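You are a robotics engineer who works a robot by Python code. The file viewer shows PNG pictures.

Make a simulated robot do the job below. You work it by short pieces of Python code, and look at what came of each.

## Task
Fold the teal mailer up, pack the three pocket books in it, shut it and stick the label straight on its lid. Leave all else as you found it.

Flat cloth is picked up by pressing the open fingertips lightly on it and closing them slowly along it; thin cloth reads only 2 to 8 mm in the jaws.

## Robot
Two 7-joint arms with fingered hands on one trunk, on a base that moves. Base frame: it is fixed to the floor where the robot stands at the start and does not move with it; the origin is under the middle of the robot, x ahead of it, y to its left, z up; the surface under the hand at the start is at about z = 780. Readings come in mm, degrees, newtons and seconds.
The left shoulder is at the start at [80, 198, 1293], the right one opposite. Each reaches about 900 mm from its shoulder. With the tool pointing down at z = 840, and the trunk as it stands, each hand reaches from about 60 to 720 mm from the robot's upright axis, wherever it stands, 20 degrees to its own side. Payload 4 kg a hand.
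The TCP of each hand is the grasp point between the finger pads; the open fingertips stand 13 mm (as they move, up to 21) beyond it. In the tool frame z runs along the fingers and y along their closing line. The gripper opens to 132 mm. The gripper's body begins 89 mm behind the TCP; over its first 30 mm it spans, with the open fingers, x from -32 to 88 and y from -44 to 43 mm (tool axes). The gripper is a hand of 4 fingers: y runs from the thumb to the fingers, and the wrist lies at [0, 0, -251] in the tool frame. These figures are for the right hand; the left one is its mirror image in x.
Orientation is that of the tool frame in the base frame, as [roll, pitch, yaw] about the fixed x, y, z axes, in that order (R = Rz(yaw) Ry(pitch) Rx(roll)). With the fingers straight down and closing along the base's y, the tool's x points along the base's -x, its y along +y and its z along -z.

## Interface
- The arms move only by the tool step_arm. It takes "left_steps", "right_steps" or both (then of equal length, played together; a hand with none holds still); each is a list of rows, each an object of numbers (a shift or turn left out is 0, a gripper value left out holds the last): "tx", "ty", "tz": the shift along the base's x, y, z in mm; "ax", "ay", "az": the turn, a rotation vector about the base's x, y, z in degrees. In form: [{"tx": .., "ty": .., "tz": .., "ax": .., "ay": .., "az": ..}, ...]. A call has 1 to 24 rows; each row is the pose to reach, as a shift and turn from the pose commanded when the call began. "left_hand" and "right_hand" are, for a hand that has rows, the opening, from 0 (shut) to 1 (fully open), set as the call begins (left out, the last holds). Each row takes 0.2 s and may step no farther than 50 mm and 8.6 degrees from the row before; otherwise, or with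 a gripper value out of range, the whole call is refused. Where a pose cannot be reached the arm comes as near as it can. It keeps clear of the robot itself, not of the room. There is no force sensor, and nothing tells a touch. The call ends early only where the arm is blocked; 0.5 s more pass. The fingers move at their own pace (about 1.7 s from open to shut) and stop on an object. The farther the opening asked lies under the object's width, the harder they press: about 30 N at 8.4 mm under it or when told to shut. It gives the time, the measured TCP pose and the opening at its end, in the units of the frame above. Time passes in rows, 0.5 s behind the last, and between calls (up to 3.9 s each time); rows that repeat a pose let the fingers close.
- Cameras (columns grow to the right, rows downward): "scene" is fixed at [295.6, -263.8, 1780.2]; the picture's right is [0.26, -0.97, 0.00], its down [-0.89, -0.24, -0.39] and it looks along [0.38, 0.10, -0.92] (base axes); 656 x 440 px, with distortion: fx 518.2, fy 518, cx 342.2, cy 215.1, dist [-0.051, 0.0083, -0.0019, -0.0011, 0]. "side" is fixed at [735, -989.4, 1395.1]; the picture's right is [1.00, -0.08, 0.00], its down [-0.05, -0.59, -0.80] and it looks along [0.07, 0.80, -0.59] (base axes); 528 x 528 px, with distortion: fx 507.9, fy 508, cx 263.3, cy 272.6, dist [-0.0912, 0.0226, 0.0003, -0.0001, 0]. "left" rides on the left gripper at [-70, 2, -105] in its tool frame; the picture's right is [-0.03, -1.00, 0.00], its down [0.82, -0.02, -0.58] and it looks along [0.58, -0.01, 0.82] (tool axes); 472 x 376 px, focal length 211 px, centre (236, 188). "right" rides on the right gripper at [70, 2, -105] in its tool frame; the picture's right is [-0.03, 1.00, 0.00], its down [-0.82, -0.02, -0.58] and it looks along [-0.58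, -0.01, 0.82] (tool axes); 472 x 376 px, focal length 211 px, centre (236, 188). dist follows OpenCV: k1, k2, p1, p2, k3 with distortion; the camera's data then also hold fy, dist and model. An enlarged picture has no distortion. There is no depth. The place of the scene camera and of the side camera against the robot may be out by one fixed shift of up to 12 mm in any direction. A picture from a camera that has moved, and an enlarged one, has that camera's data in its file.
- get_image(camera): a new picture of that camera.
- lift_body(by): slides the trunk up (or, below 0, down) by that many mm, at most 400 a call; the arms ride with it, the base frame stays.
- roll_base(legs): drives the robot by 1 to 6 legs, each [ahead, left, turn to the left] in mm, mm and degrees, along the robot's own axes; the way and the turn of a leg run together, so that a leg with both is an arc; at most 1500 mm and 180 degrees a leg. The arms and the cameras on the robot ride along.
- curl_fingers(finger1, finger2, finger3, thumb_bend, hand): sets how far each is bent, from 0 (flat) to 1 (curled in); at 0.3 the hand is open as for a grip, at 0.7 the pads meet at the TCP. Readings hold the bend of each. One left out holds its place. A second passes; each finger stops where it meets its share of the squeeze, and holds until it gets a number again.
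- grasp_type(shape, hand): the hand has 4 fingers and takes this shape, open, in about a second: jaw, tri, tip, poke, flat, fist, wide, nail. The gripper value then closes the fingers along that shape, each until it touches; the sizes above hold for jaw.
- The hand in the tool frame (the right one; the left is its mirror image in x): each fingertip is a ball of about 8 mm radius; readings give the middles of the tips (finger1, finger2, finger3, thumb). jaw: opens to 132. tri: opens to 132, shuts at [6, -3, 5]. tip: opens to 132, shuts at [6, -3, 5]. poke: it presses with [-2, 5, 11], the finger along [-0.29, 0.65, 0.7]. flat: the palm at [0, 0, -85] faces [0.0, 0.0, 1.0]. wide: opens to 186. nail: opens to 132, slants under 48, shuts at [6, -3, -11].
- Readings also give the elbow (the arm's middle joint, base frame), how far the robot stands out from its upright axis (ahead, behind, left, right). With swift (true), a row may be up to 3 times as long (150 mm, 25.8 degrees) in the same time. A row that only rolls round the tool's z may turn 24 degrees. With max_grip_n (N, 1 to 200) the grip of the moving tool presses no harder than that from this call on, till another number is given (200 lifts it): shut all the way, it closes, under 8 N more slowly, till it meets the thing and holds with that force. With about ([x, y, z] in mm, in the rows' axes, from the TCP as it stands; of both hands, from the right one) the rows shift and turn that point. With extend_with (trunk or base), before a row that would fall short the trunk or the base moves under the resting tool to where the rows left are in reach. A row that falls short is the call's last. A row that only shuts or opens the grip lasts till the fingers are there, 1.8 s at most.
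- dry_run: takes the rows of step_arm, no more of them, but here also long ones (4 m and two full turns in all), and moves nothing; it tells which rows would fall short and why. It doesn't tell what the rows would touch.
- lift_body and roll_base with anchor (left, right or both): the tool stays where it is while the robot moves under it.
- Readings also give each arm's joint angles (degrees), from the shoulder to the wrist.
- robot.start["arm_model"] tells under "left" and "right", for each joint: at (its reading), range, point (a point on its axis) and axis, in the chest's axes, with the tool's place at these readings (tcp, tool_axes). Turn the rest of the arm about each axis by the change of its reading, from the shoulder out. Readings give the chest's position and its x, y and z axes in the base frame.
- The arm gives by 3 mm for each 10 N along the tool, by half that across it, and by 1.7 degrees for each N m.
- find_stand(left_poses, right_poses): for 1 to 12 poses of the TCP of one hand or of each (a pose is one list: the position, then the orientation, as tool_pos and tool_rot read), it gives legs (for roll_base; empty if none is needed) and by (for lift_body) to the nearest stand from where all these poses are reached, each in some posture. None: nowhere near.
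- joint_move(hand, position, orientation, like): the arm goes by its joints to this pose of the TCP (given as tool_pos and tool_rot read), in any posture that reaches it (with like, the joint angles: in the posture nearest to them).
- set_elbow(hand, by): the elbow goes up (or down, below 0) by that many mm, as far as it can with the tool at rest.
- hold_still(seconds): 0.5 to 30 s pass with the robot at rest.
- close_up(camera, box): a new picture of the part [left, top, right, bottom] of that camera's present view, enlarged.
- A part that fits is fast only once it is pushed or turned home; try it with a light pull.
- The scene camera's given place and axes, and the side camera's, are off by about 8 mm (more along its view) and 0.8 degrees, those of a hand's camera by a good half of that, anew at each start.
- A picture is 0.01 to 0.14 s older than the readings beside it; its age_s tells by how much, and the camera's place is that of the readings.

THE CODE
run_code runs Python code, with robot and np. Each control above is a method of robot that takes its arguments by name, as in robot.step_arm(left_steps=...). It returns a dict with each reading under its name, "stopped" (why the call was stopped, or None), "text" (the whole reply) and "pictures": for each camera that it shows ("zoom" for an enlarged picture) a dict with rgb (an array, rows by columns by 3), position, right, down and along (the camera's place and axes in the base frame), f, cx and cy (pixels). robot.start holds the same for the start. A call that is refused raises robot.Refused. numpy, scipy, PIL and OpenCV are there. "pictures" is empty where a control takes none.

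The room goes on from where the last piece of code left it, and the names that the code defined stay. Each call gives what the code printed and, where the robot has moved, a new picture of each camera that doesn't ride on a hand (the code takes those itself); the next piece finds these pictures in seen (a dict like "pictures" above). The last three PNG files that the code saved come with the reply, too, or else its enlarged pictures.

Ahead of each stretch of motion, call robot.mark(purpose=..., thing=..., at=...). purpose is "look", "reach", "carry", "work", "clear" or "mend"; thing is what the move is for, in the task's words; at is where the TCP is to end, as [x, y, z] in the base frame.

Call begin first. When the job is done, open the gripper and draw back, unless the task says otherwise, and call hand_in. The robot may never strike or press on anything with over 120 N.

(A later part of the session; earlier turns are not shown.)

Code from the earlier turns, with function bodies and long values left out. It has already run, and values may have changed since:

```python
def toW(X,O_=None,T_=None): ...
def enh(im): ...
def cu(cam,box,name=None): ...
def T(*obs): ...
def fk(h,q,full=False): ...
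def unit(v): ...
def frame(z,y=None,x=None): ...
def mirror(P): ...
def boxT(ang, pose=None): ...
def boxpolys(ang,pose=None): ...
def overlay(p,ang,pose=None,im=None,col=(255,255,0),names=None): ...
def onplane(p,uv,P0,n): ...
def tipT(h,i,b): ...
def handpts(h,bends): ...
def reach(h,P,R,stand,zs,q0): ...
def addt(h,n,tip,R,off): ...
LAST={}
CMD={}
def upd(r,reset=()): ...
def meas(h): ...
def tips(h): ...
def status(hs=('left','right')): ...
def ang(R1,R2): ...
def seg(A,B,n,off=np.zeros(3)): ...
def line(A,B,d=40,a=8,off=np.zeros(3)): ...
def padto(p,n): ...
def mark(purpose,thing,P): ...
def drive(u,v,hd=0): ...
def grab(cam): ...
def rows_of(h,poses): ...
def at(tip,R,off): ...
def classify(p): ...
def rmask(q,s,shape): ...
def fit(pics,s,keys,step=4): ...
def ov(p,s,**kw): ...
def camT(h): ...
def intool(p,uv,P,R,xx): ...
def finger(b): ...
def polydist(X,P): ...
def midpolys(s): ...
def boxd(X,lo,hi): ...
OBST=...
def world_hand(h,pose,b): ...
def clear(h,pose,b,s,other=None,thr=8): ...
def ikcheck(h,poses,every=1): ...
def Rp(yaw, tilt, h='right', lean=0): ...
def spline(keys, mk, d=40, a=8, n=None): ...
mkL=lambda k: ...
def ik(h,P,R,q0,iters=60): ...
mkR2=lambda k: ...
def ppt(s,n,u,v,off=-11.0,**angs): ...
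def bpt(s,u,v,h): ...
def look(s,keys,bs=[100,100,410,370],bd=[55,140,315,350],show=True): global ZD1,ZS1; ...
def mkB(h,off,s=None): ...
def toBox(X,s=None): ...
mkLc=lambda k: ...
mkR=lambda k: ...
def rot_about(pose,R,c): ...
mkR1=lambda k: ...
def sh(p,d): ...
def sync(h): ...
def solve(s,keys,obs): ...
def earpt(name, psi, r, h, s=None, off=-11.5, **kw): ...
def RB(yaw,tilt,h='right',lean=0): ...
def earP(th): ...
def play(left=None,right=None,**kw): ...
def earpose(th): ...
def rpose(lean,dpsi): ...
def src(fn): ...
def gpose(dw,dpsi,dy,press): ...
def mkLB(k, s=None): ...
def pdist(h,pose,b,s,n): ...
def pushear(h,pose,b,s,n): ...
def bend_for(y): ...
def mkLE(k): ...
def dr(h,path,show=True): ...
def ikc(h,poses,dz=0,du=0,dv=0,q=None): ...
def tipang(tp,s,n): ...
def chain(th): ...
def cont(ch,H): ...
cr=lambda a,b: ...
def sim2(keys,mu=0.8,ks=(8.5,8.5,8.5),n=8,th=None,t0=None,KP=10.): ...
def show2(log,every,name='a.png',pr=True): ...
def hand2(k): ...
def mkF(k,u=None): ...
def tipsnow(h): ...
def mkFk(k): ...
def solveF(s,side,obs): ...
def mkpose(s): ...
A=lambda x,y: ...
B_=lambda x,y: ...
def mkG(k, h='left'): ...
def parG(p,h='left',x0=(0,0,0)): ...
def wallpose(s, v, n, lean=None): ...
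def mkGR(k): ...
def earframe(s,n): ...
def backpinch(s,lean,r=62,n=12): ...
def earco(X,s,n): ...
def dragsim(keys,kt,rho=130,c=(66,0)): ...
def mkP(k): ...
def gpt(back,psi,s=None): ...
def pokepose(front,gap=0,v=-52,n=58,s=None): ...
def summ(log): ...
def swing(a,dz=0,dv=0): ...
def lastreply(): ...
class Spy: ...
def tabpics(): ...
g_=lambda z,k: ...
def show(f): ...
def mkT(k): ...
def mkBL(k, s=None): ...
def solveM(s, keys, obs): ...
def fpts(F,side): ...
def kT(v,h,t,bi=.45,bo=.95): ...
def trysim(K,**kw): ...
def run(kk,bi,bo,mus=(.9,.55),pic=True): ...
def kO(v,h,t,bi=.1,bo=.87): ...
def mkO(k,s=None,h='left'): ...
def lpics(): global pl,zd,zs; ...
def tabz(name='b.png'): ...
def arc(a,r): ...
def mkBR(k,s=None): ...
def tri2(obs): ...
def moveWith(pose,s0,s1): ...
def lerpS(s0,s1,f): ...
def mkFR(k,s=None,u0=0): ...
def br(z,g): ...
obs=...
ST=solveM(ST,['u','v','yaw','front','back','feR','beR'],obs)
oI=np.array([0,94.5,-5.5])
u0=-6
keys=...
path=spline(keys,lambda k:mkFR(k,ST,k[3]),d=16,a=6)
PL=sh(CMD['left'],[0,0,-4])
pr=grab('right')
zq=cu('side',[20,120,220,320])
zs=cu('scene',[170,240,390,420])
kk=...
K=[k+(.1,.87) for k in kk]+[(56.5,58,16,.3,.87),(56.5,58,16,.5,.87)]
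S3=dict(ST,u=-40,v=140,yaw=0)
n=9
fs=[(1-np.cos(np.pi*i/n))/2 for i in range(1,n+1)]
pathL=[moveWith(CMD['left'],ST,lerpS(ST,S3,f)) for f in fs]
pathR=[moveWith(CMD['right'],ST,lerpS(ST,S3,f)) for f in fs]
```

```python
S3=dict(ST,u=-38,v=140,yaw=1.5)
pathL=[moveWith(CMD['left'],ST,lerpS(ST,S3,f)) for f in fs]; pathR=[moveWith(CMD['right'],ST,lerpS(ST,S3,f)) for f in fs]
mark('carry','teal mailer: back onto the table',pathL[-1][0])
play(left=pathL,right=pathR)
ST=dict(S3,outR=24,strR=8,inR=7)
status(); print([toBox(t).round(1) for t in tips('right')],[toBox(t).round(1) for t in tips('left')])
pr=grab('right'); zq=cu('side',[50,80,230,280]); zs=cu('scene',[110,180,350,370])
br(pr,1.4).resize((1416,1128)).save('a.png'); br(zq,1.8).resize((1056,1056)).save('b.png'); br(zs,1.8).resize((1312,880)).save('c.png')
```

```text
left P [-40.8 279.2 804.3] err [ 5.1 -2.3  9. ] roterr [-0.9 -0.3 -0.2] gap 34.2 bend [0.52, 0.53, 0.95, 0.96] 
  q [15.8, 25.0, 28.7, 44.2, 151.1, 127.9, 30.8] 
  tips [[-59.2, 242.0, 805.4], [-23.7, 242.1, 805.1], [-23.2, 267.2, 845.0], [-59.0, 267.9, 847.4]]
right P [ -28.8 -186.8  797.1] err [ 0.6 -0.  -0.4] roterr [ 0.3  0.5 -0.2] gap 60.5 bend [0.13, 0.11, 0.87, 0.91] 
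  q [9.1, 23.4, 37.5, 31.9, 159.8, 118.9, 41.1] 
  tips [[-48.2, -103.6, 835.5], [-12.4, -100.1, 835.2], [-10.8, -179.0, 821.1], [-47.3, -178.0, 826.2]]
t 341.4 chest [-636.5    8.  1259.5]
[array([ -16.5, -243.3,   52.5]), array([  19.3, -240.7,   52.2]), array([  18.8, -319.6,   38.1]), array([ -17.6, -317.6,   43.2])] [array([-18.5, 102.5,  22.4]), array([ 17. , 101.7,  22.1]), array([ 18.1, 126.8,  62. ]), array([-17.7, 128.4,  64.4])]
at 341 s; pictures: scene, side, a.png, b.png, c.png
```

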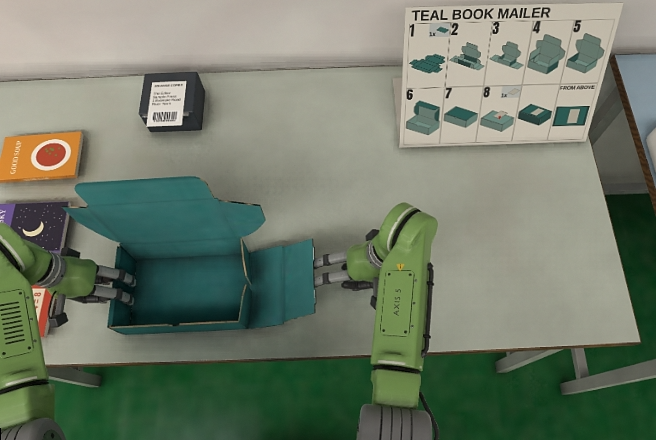

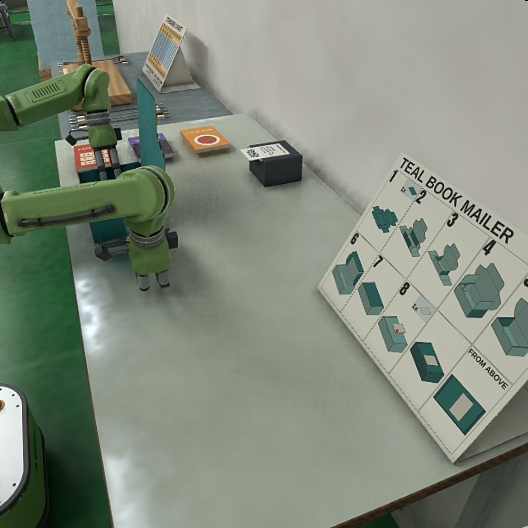

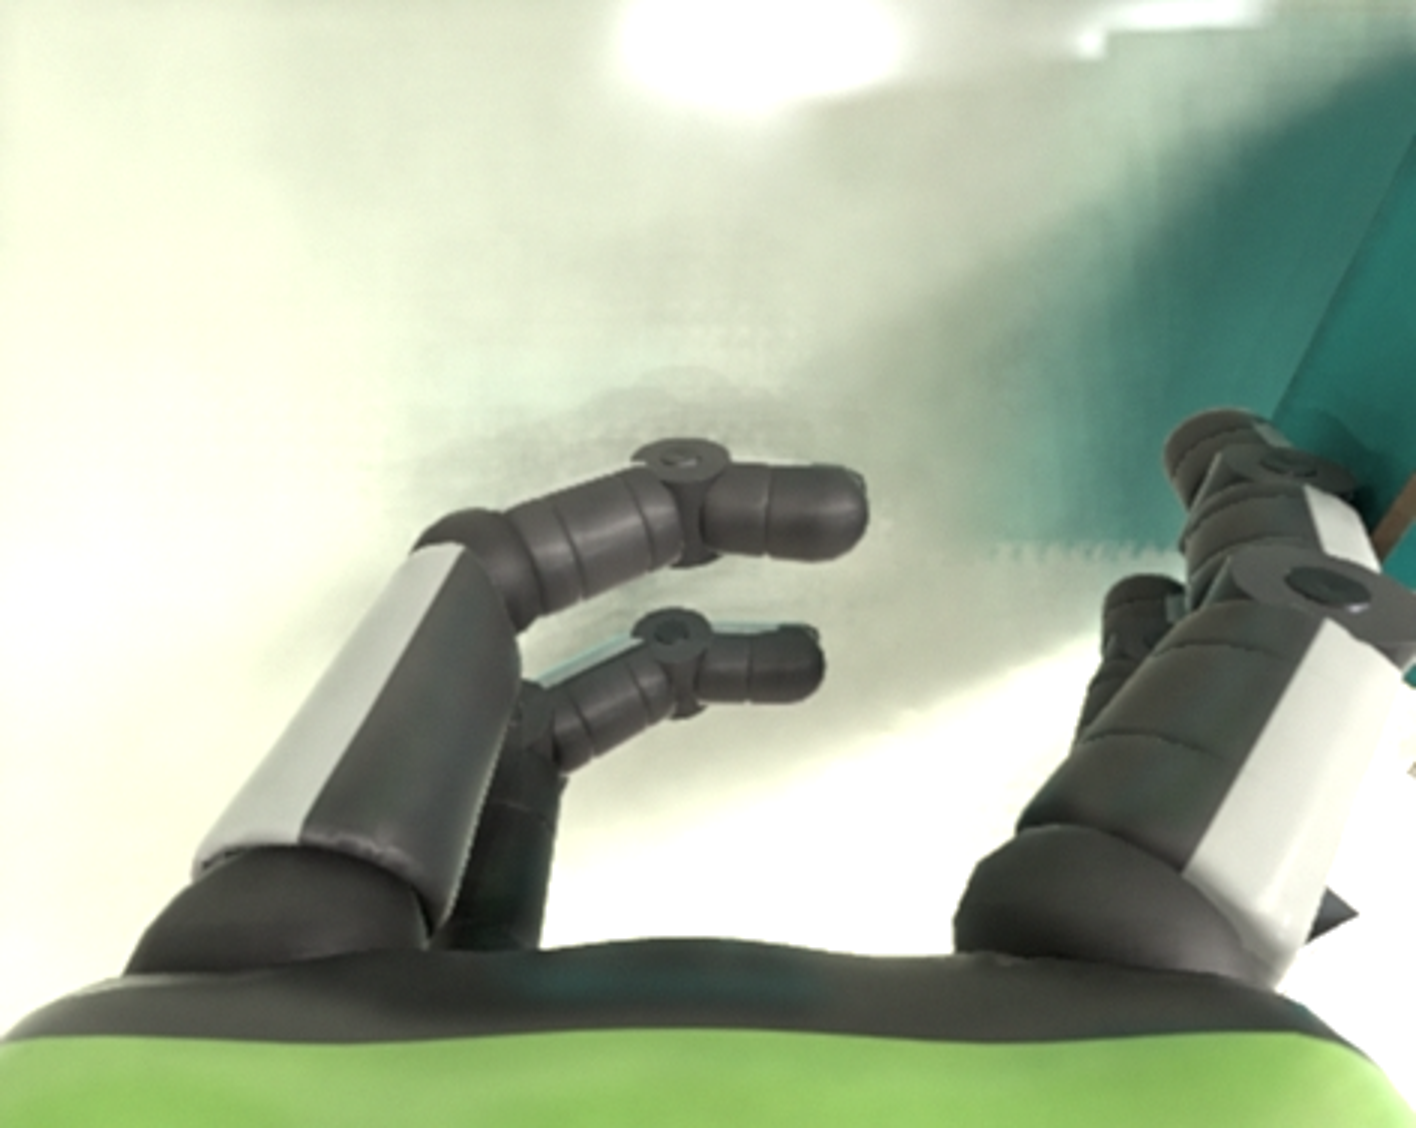

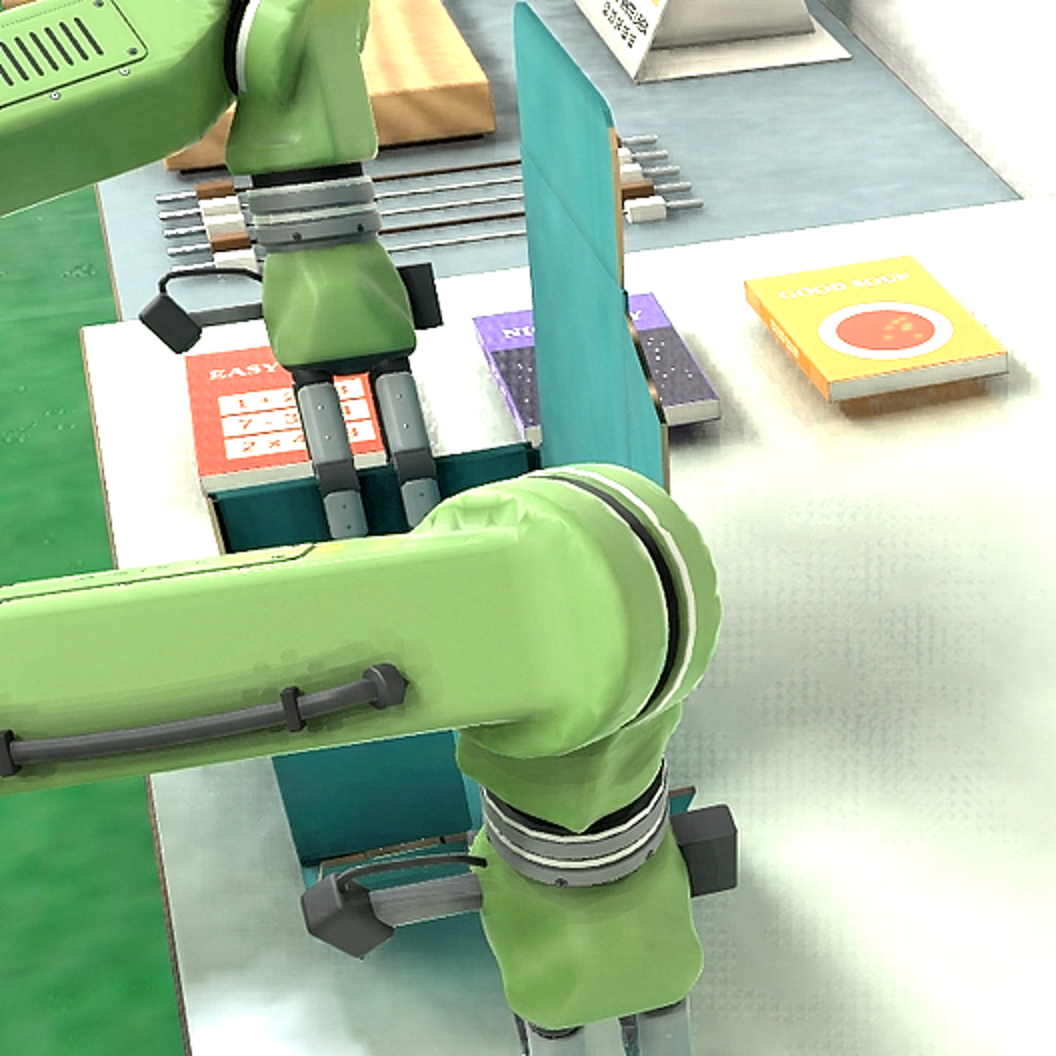

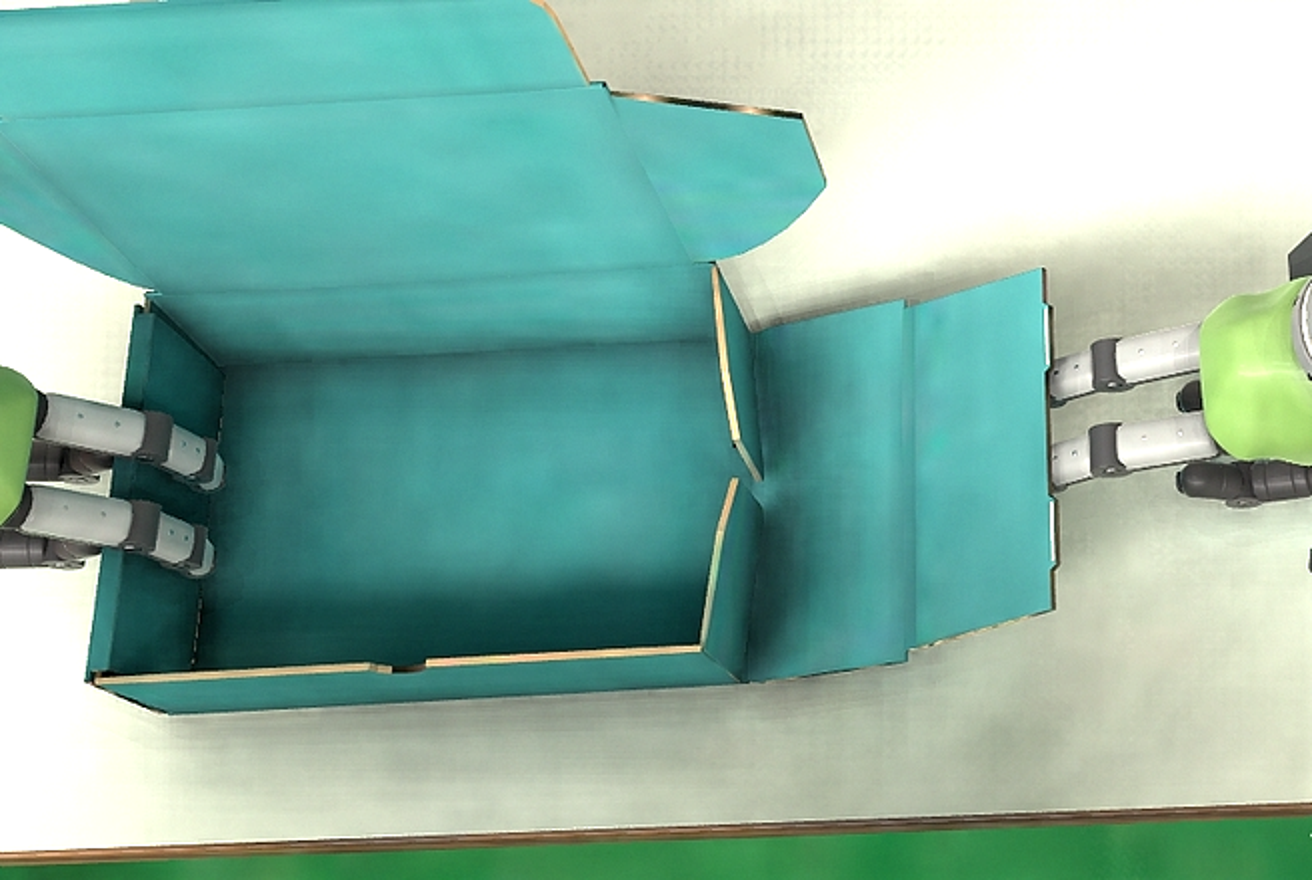

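```python
obs=[(zs,B_(1051,608),'inR',-71.2,-276.7,1.5),(zs,B_(1042,268),'inR',71.2,-276.7,1.5),(zs,B_(906,661),'outR',-78.4,-197.4,1.5),(zs,B_(905,300),'outR',78.4,-197.4,1.5),(zs,B_(701,648),'front',-152,-118.6,0),(zs,B_(714,265),'back',151,-118.6,0),(zs,B_(147,293),'back',152.5,118.6,0),(zs,B_(97,681),'front',-152,118.6,0),
(zs,B_(168,714),'base',-79.5,122,-1),(zs,B_(750,682),'base',-79.5,-121,-1),(zs,B_(754,332),'base',78.4,-122,1),
(zs,B_(735,479),'feR',-134.3,-190.5,0),(zs,B_(736,441),'beR',134.3,-190.5,0),(zs,B_(802,118),'wR',273.6,-176.2,1.5),(zs,B_(824,184),'wR',218.5,-176.2,1.5),(zs,B_(603,84),'lid',303.5,-110.7,0),
(zq,B_(662,425),'wR',273.6,-176.2,1.5),(zq,B_(625,292),'lid',303.5,-110.7,0),(zq,B_(208,495),'front',-152,118.6,0),(zq,B_(534,446),'back',152.5,118.6,0)]
ST=solveM(dict(ST,wR=0),['u','v','yaw','roll','front','back','lid','feR','beR','wR','outR','strR','inR'],obs)
print([toBox(t).round(1) for t in tips('right')],[toBox(t).round(1) for t in tips('left')])
show(mkpose)
```

```text
{'u': -37.4, 'v': 135.7, 'yaw': 0.8, 'roll': 1.4, 'front': 88.8, 'back': 88.5, 'lid': -3.0, 'feR': 83.9, 'beR': 83.8, 'wR': -0.2, 'outR': 20.7, 'strR': -35.4, 'inR': 54.2} res [ 0.1  0.5 -0.1 -0.3  0.7 -0.6  0.6 -1.8  0.6  0.3  0.3  0.3 -1.4  2.  -1.6  0.8 -0.7  2.2 -1.6  2.1  1.3 -2.7 -0.   0.2  0.1  0.4 -0.5 -0.5  0.9  0.8  0.5
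  0.1  0.2 -1.  -0.2  1.1  2.1  1.9  3.6 -0.4]
[array([ -14.1, -240.4,   43.7]), array([  21.7, -237.4,   43.4]), array([  22.2, -316. ,   27.4]), array([ -14.3, -314.5,   32.5])] [array([-20.3, 105.9,  22.1]), array([ 15.2, 105.6,  21.8]), array([ 16. , 129.7,  62.2]), array([-19.8, 130.8,  64.7])]
RESUME _mkpose + NULL s CALL UNPACK_SEQUENCE R, t s get + NULL|self 'pitch' 0 CALL TO_BOOL to L1 Ry + NULL s 'pitch' BINARY_SUBSCR CALL Rp_ np array + NULL|self 78.0 np sign + NULL|self s 'pitch' BINARY_SUBSCR CALL * 0 -3 BUILD_LIST CALL c, t R, c Rp_, c @ - @ + t, R Rp_ @ R R, t BUILD_TUPLE RETURN_VALUE
at 341 s; pictures: none, as the robot has not moved
```

```python
ST.update(roll=0,strR=8,inR=7,outR=23)
kc=toBox(CMD['right'][0]+CMD['right'][1]@oI); print(kc.round(1))
keys=[(-kc[1],kc[2],20,kc[0]),(218,88,20,0),(184,116,20,-1),(140,128,20,-1),(106,121,20,-1),(92,112,20,-1)]
path=spline(keys,lambda k:mkFR(k,ST,k[3]),d=17,a=6)
print(len(path),[c for p in path for c in clear('right',p,[.1,.1,.87,.88],ST,thr=15) if c[0] in ('wR','lid','tuck')])
mark('work','teal mailer: raise right side wall',path[-1][0])
play(right=path)
status()
def rpics():
    global pr,zq,zs
    pr=grab('right'); zq=cu('side',[60,150,200,290]); zs=cu('scene',[100,215,310,360])
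    br(pr,1.4).resize((1416,1128)).save('a.png'); br(zq,1.8).resize((1056,1056)).save('b.png'); br(zs,1.8).resize((1312,880)).save('c.png')
rpics()
```

```text
[   2.4 -235.7   52. ]
11 []
left P [-40.1 279.7 803.6] err [ 5.8 -1.8  8.3] roterr [-0.7 -0.3 -0. ] gap 33.9 bend [0.52, 0.53, 0.95, 0.96] 
  q [15.8, 25.1, 28.8, 44.3, 150.9, 127.8, 30.9] 
  tips [[-58.1, 242.6, 804.1], [-22.4, 244.0, 803.8], [-22.7, 268.9, 843.5], [-58.3, 268.2, 846.7]]
right P [-35.6 -42.2 857.9] err [0.3 1.  0.4] roterr [ 0.7  0.5 -0.6] gap 61.1 bend [0.12, 0.05, 0.87, 0.91] 
  q [-6.2, 19.0, 44.3, 40.2, 156.5, 126.0, 56.1] 
  tips [[-53.7, 42.9, 898.4], [-17.7, 46.1, 900.2], [-17.4, -35.0, 882.0], [-53.9, -33.2, 887.0]]
t 344.1 chest [-635.4    9.  1259.6]
at 344 s; pictures: scene, side, a.png, b.png, c.png
```

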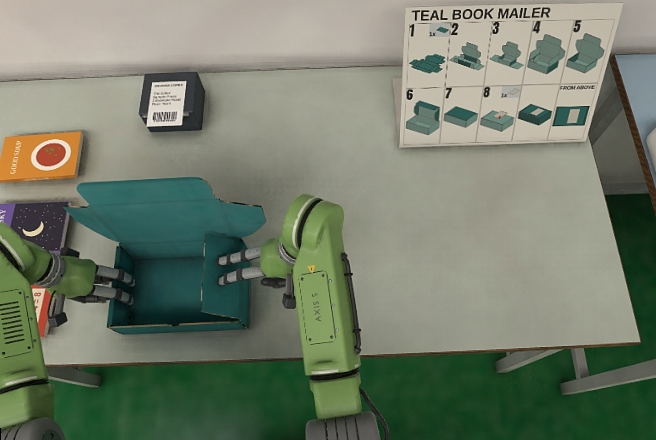

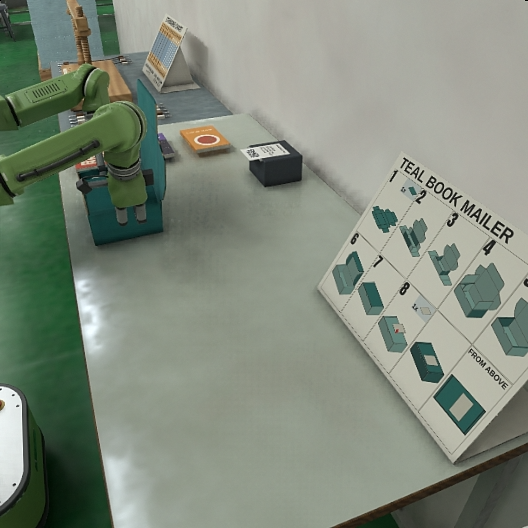

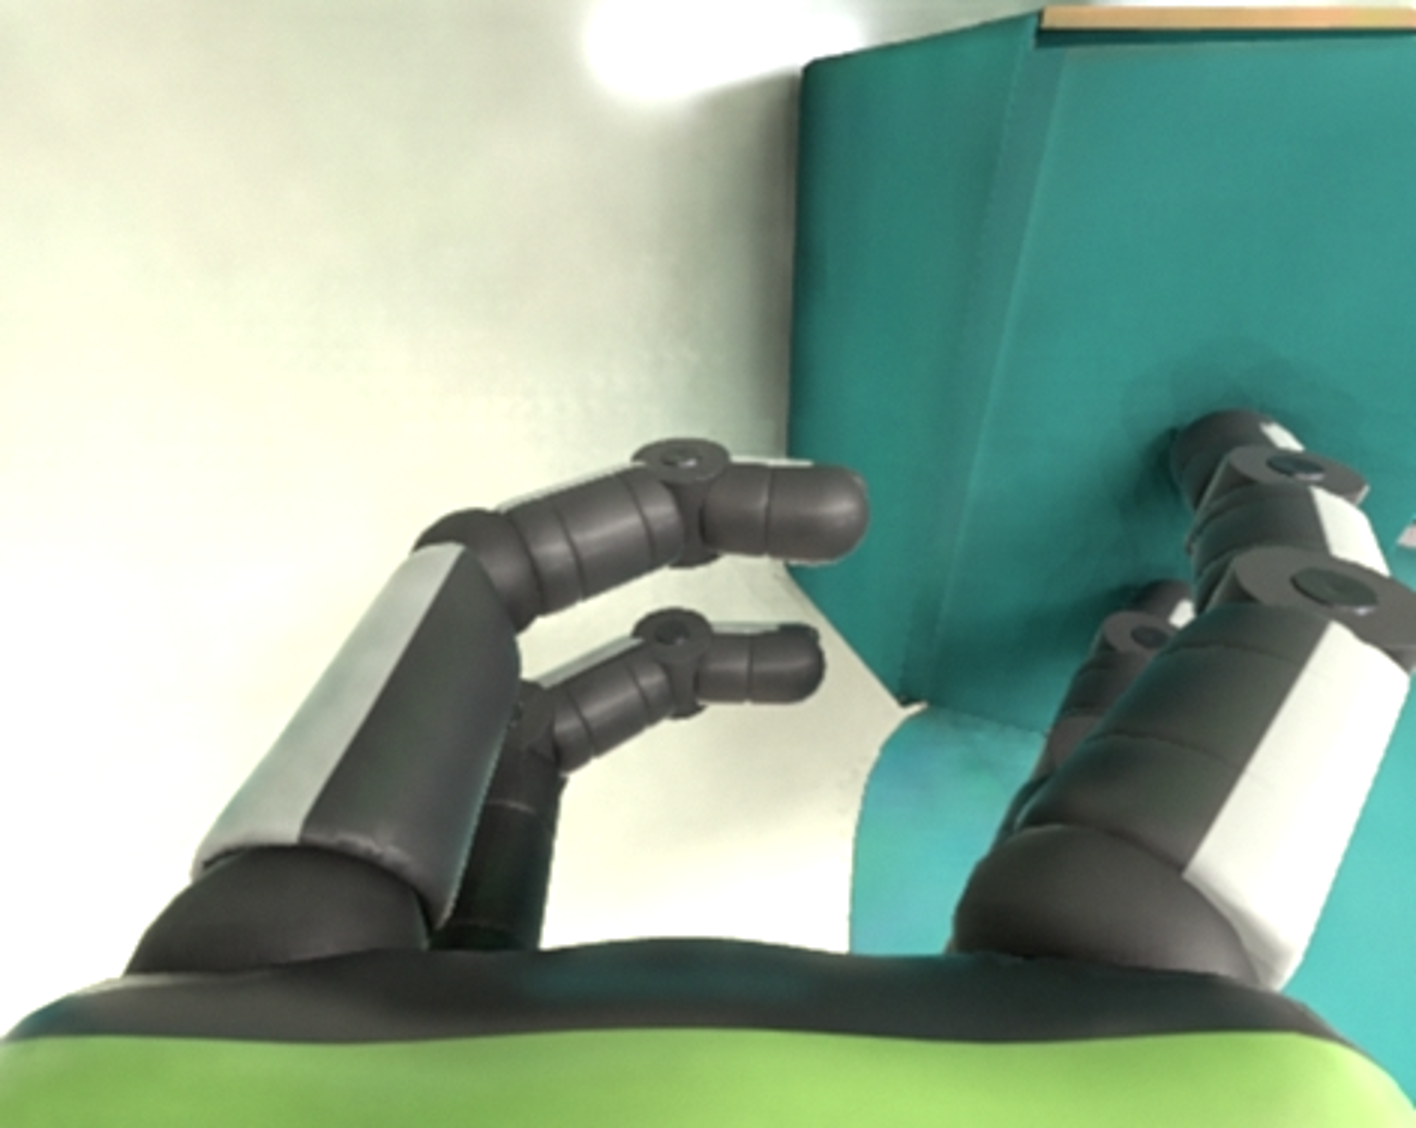

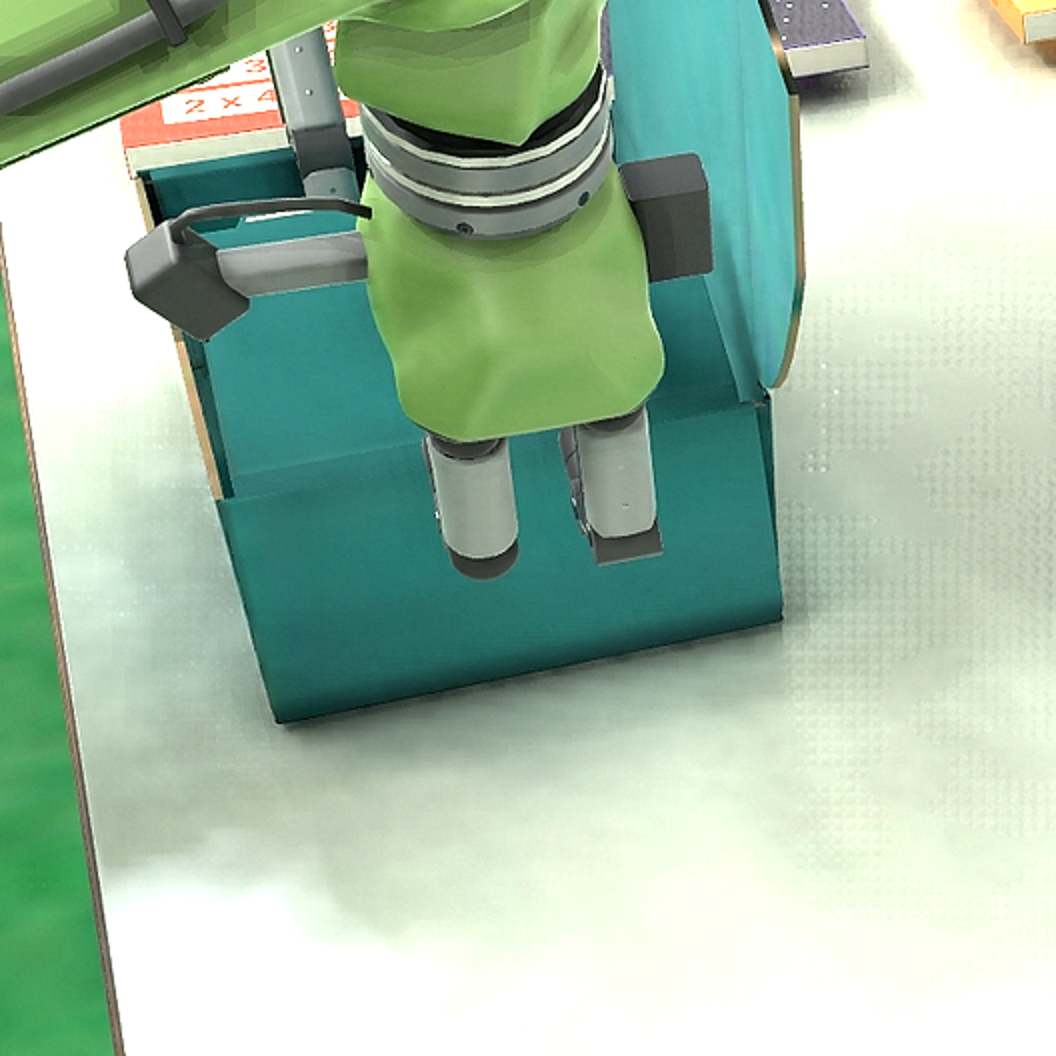

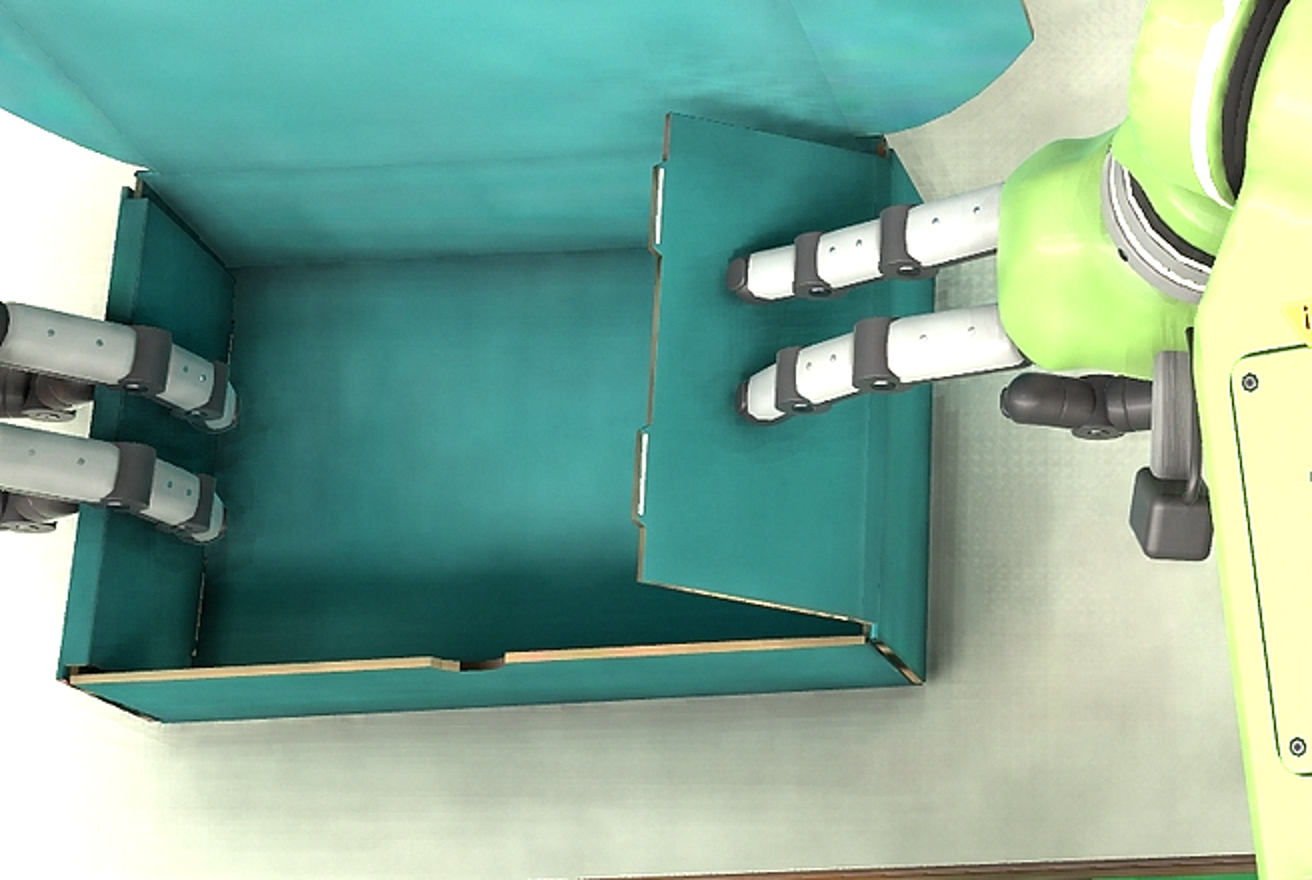

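```python
obs=[(zs,B_(874,637),'outR',-78.4,-197.4,-1),(zs,B_(922,683),'outR',-78.4,-122,-1.5),(zs,B_(72,678),'front',-152,118.6,0),(zs,B_(864,638),'front',-152,-118.6,0),(zs,B_(160,722),'base',-79.5,122,-1),(zs,B_(138,171),'back',152.5,118.6,0),
(zq,B_(218,500),'outR',-78.4,-197.4,-1),(zq,B_(757,403),'outR',78.4,-197.4,-1),(zq,B_(277,722),'outR',-78.4,-122,-1.5),(zq,B_(782,618),'outR',78.4,-122,-1.5),(zs,B_(643,581),'inR',-71.2,-276.7,-1.5),(zs,B_(671,113),'inR',71.2,-276.7,-1.5),(pr,(1037/3,10/3),'outR',-78.4,-197.4,-1),(pr,(803/3,68/3),'outR',-78.4,-122,-1.5)]
ST=solveM(dict(ST,outR=89,strR=25,inR=30),['u','v','yaw','front','back','outR','inR'],obs)
kc=toBox(CMD['right'][0]+CMD['right'][1]@oI); print(kc.round(1))
keys=[(-kc[1],kc[2],20,kc[0]),(84,104,20,-1),(73,91,20,-1),(63.5,75,19,0),(54.5,58,16,0)]
path=spline(keys,lambda k:mkFR(k,ST,k[3]),d=11,a=4)
mark('work','teal mailer: fold right inner wall down',path[-1][0])
play(right=path)
status(('right',)); print([toBox(t).round(1) for t in tips('right')])
rpics()
```

```text
{'u': -38.7, 'v': 138.7, 'yaw': 0.3, 'front': 90.5, 'back': 86.7, 'outR': 91.5, 'inR': 18.8} res [-0.5  2.8  1.8  4.3 -2.1 -1.6  0.9  1.3 -1.7  3.5  0.   0.   2.6  2.2 -0.3  1.9 -0.5  1.7  2.8  2.3 -1.1  0.5  0.9 -0.9  1.2  5.6  1.4 -1.5]
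[  1.1 -95.  112. ]
right P [-37.6  -4.7 811.6] err [0.4 0.5 1.9] roterr [ 0.7  0.7 -0.3] gap 62.9 bend [0.11, 0.04, 0.87, 0.89] 
  q [-12.1, 22.1, 36.8, 37.9, 158.6, 114.8, 65.7] 
  tips [[-54.8, 82.2, 846.6], [-18.5, 87.5, 848.6], [-19.3, 4.2, 835.0], [-55.1, 5.4, 842.6]]
t 346.1 chest [-635.4    8.9 1262.6]
[array([-16.4, -56.4,  63.6]), array([ 19.9, -51.3,  65.6]), array([  18.7, -134.6,   52. ]), array([ -17.1, -133.2,   59.6])]
at 346 s; pictures: scene, side, a.png, b.png, c.png
```

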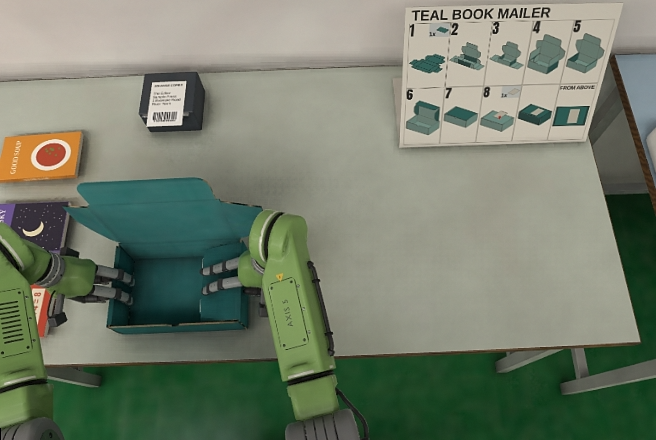

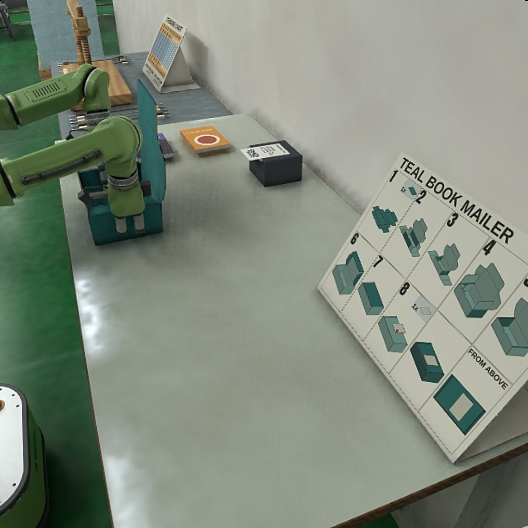

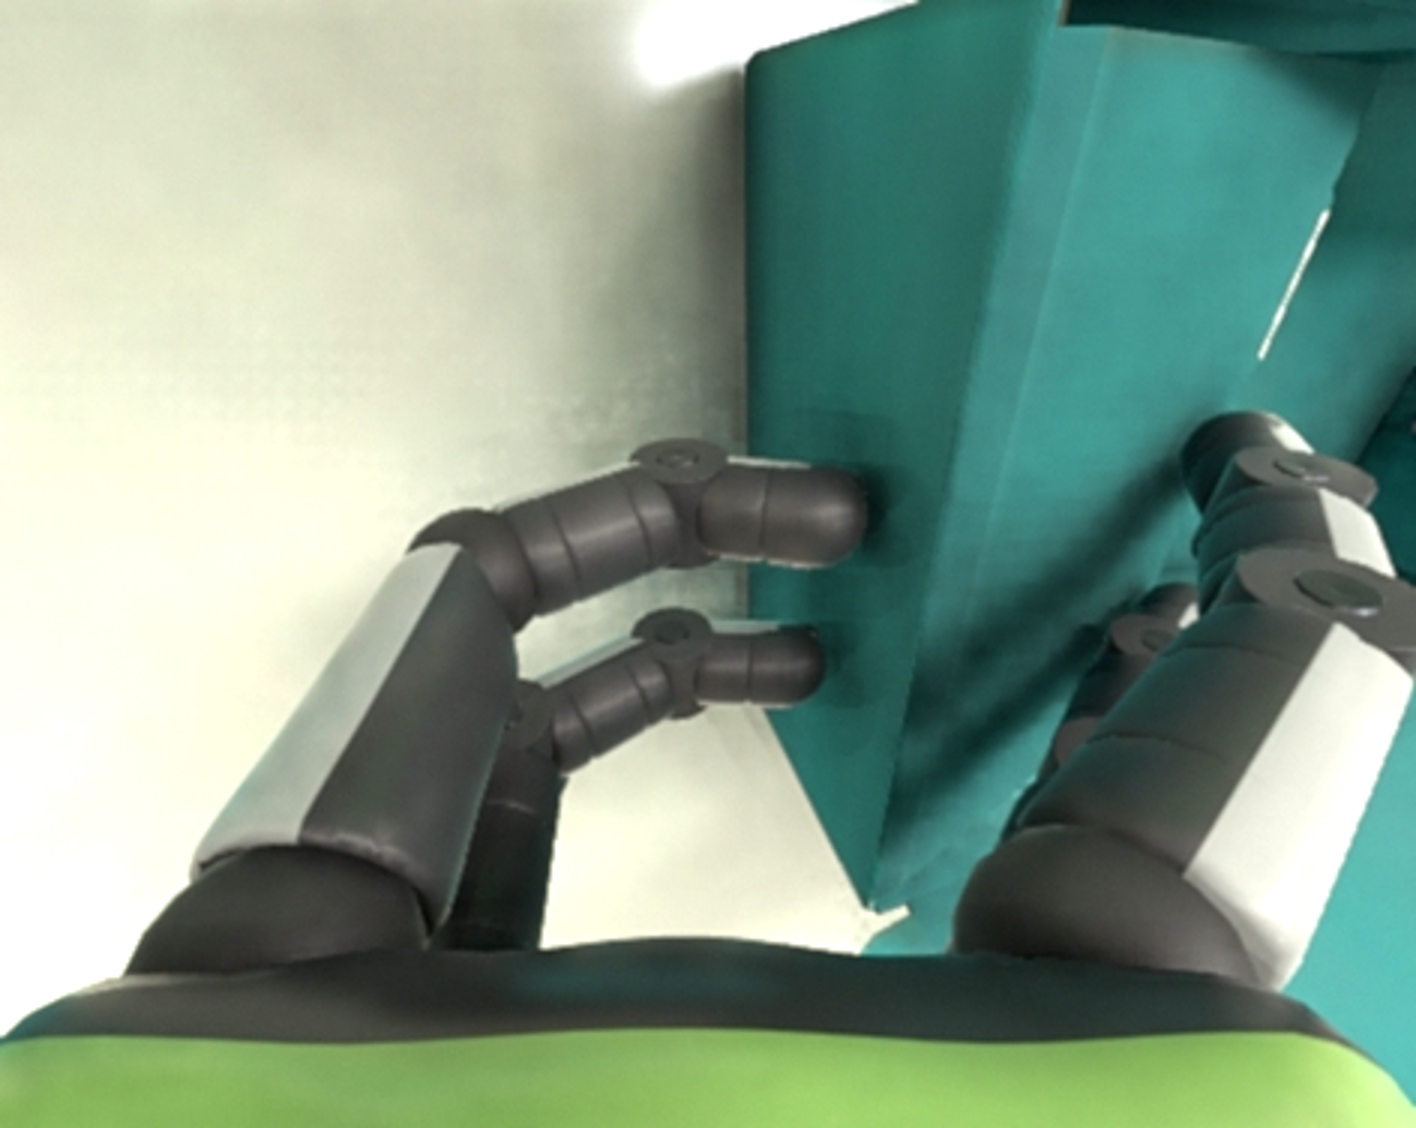

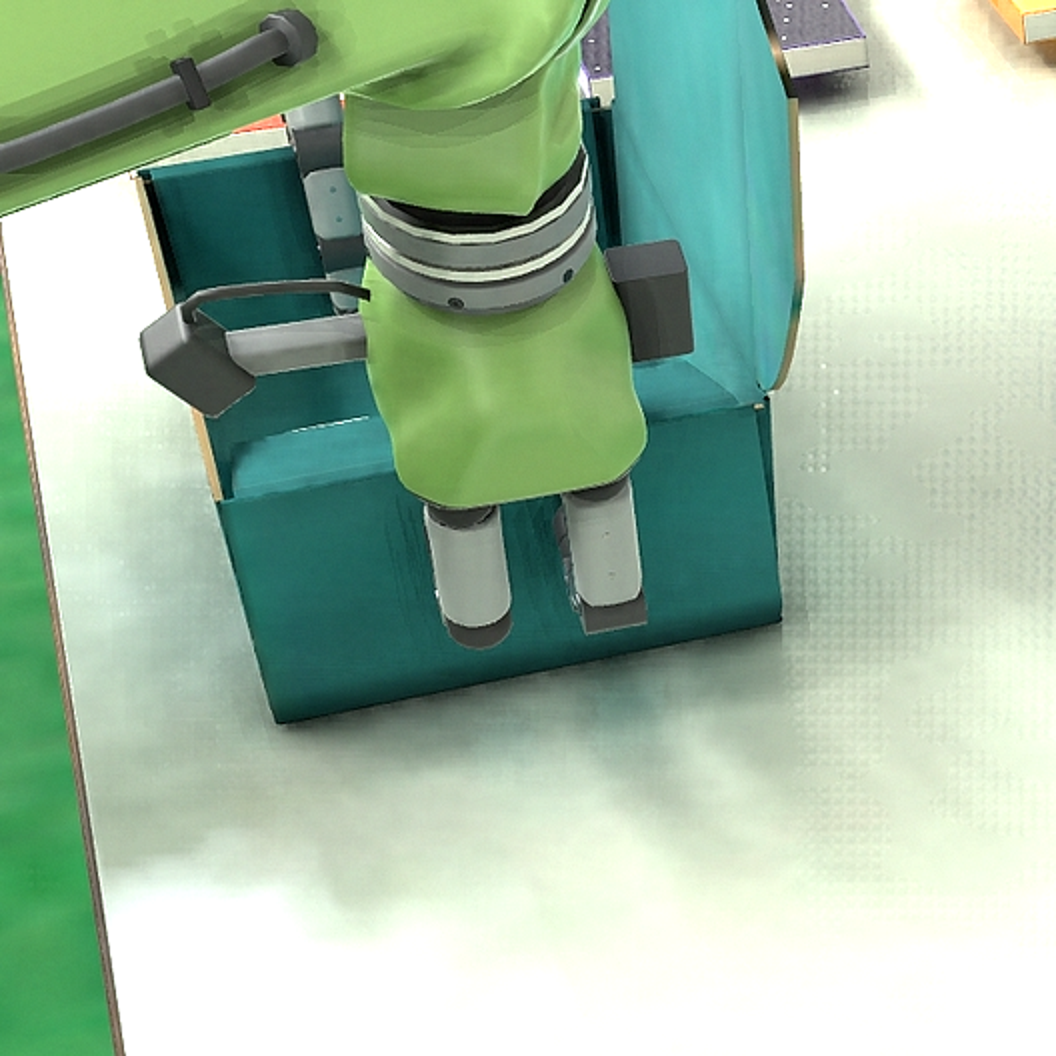

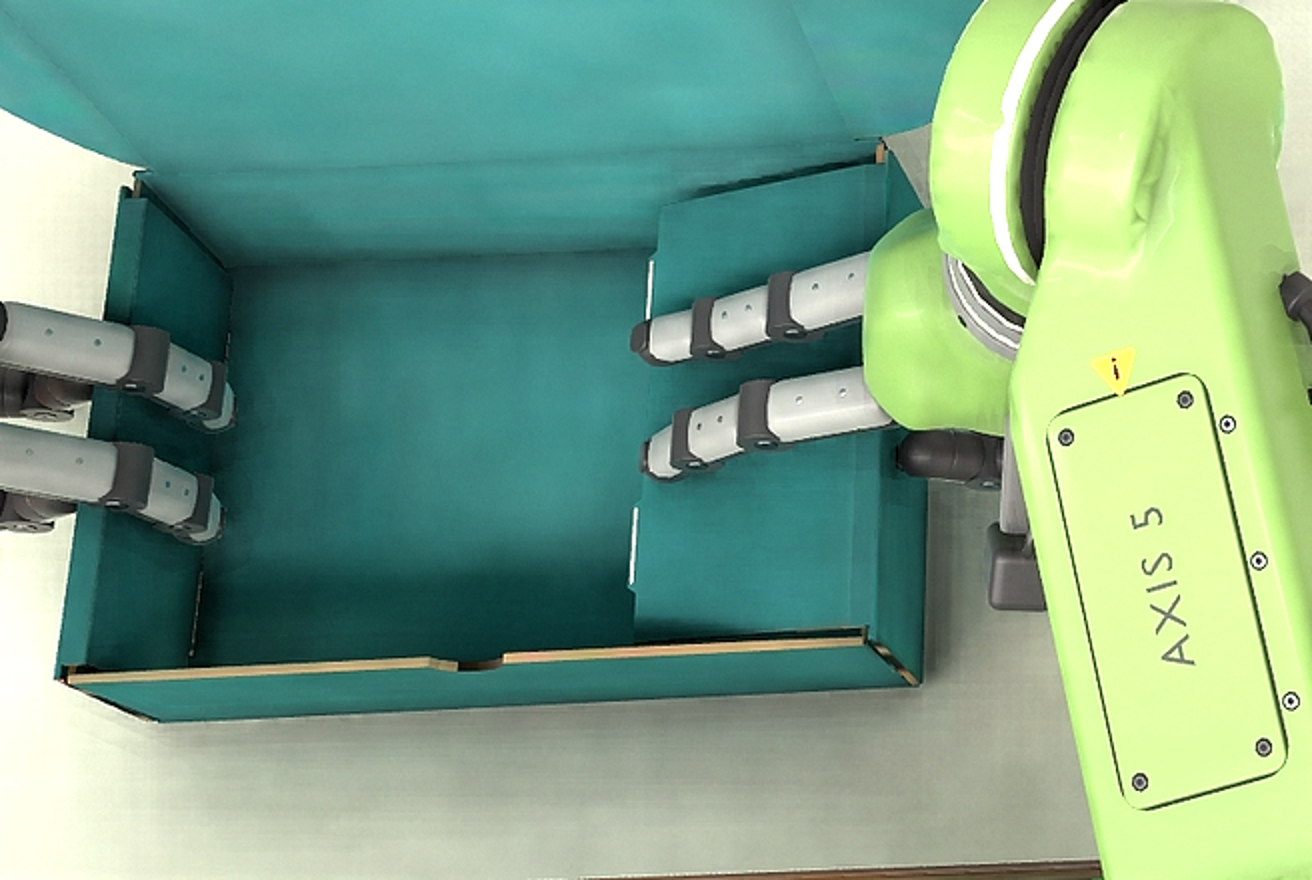

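```python
r=robot.curl_fingers(finger1=.7,finger2=.7,finger3=.96,thumb_bend=.96,hand='right'); upd(r); print(LAST['right_bend'])
r=robot.hold_still(seconds=2.5); upd(r)
status(); print(LAST['right_fingertips'],[toBox(t).round(1) for t in tips('right')])
rpics(); pl=grab('left'); br(pl,1.8).resize((1416,1128)).save('b.png')
```

```text
[0.18, 0.32, 0.98, 1.0]
left P [-40.5 281.6 804.1] err [5.3 0.2 8.8] roterr [-0.8 -0.2 -0.1] gap 33.9 bend [0.53, 0.53, 0.95, 0.96] 
  q [15.8, 25.4, 28.1, 44.0, 151.3, 127.1, 31.3] 
  tips [[-58.6, 244.5, 804.7], [-23.0, 245.9, 804.3], [-23.2, 269.9, 844.3], [-58.7, 270.2, 847.2]]
right P [-36.7  -3.7 812.6] err [1.3 1.4 2.9] roterr [ 0.7  0.6 -0.1] gap 60.0 bend [0.18, 0.36, 1.0, 0.99] 
  q [-12.2, 22.1, 37.0, 38.0, 158.3, 114.9, 65.5] 
  tips [[-54.3, 79.0, 838.2], [-18.9, 57.7, 818.7], [-18.2, 7.5, 859.5], [-54.1, 7.8, 858.9]]
t 350.0 chest [-636.5    8.5 1262.3]
[[17.7, 86.6, -0.6], [-17.9, 60.6, 11.6], [-18.0, 24.2, -41.9], [17.9, 24.3, -40.9]] [array([-16. , -59.6,  55.2]), array([ 19.4, -81.1,  35.7]), array([  19.8, -131.3,   76.5]), array([ -16.1, -130.8,   75.9])]
at 350 s; pictures: scene, side, a.png, c.png, b.png
```

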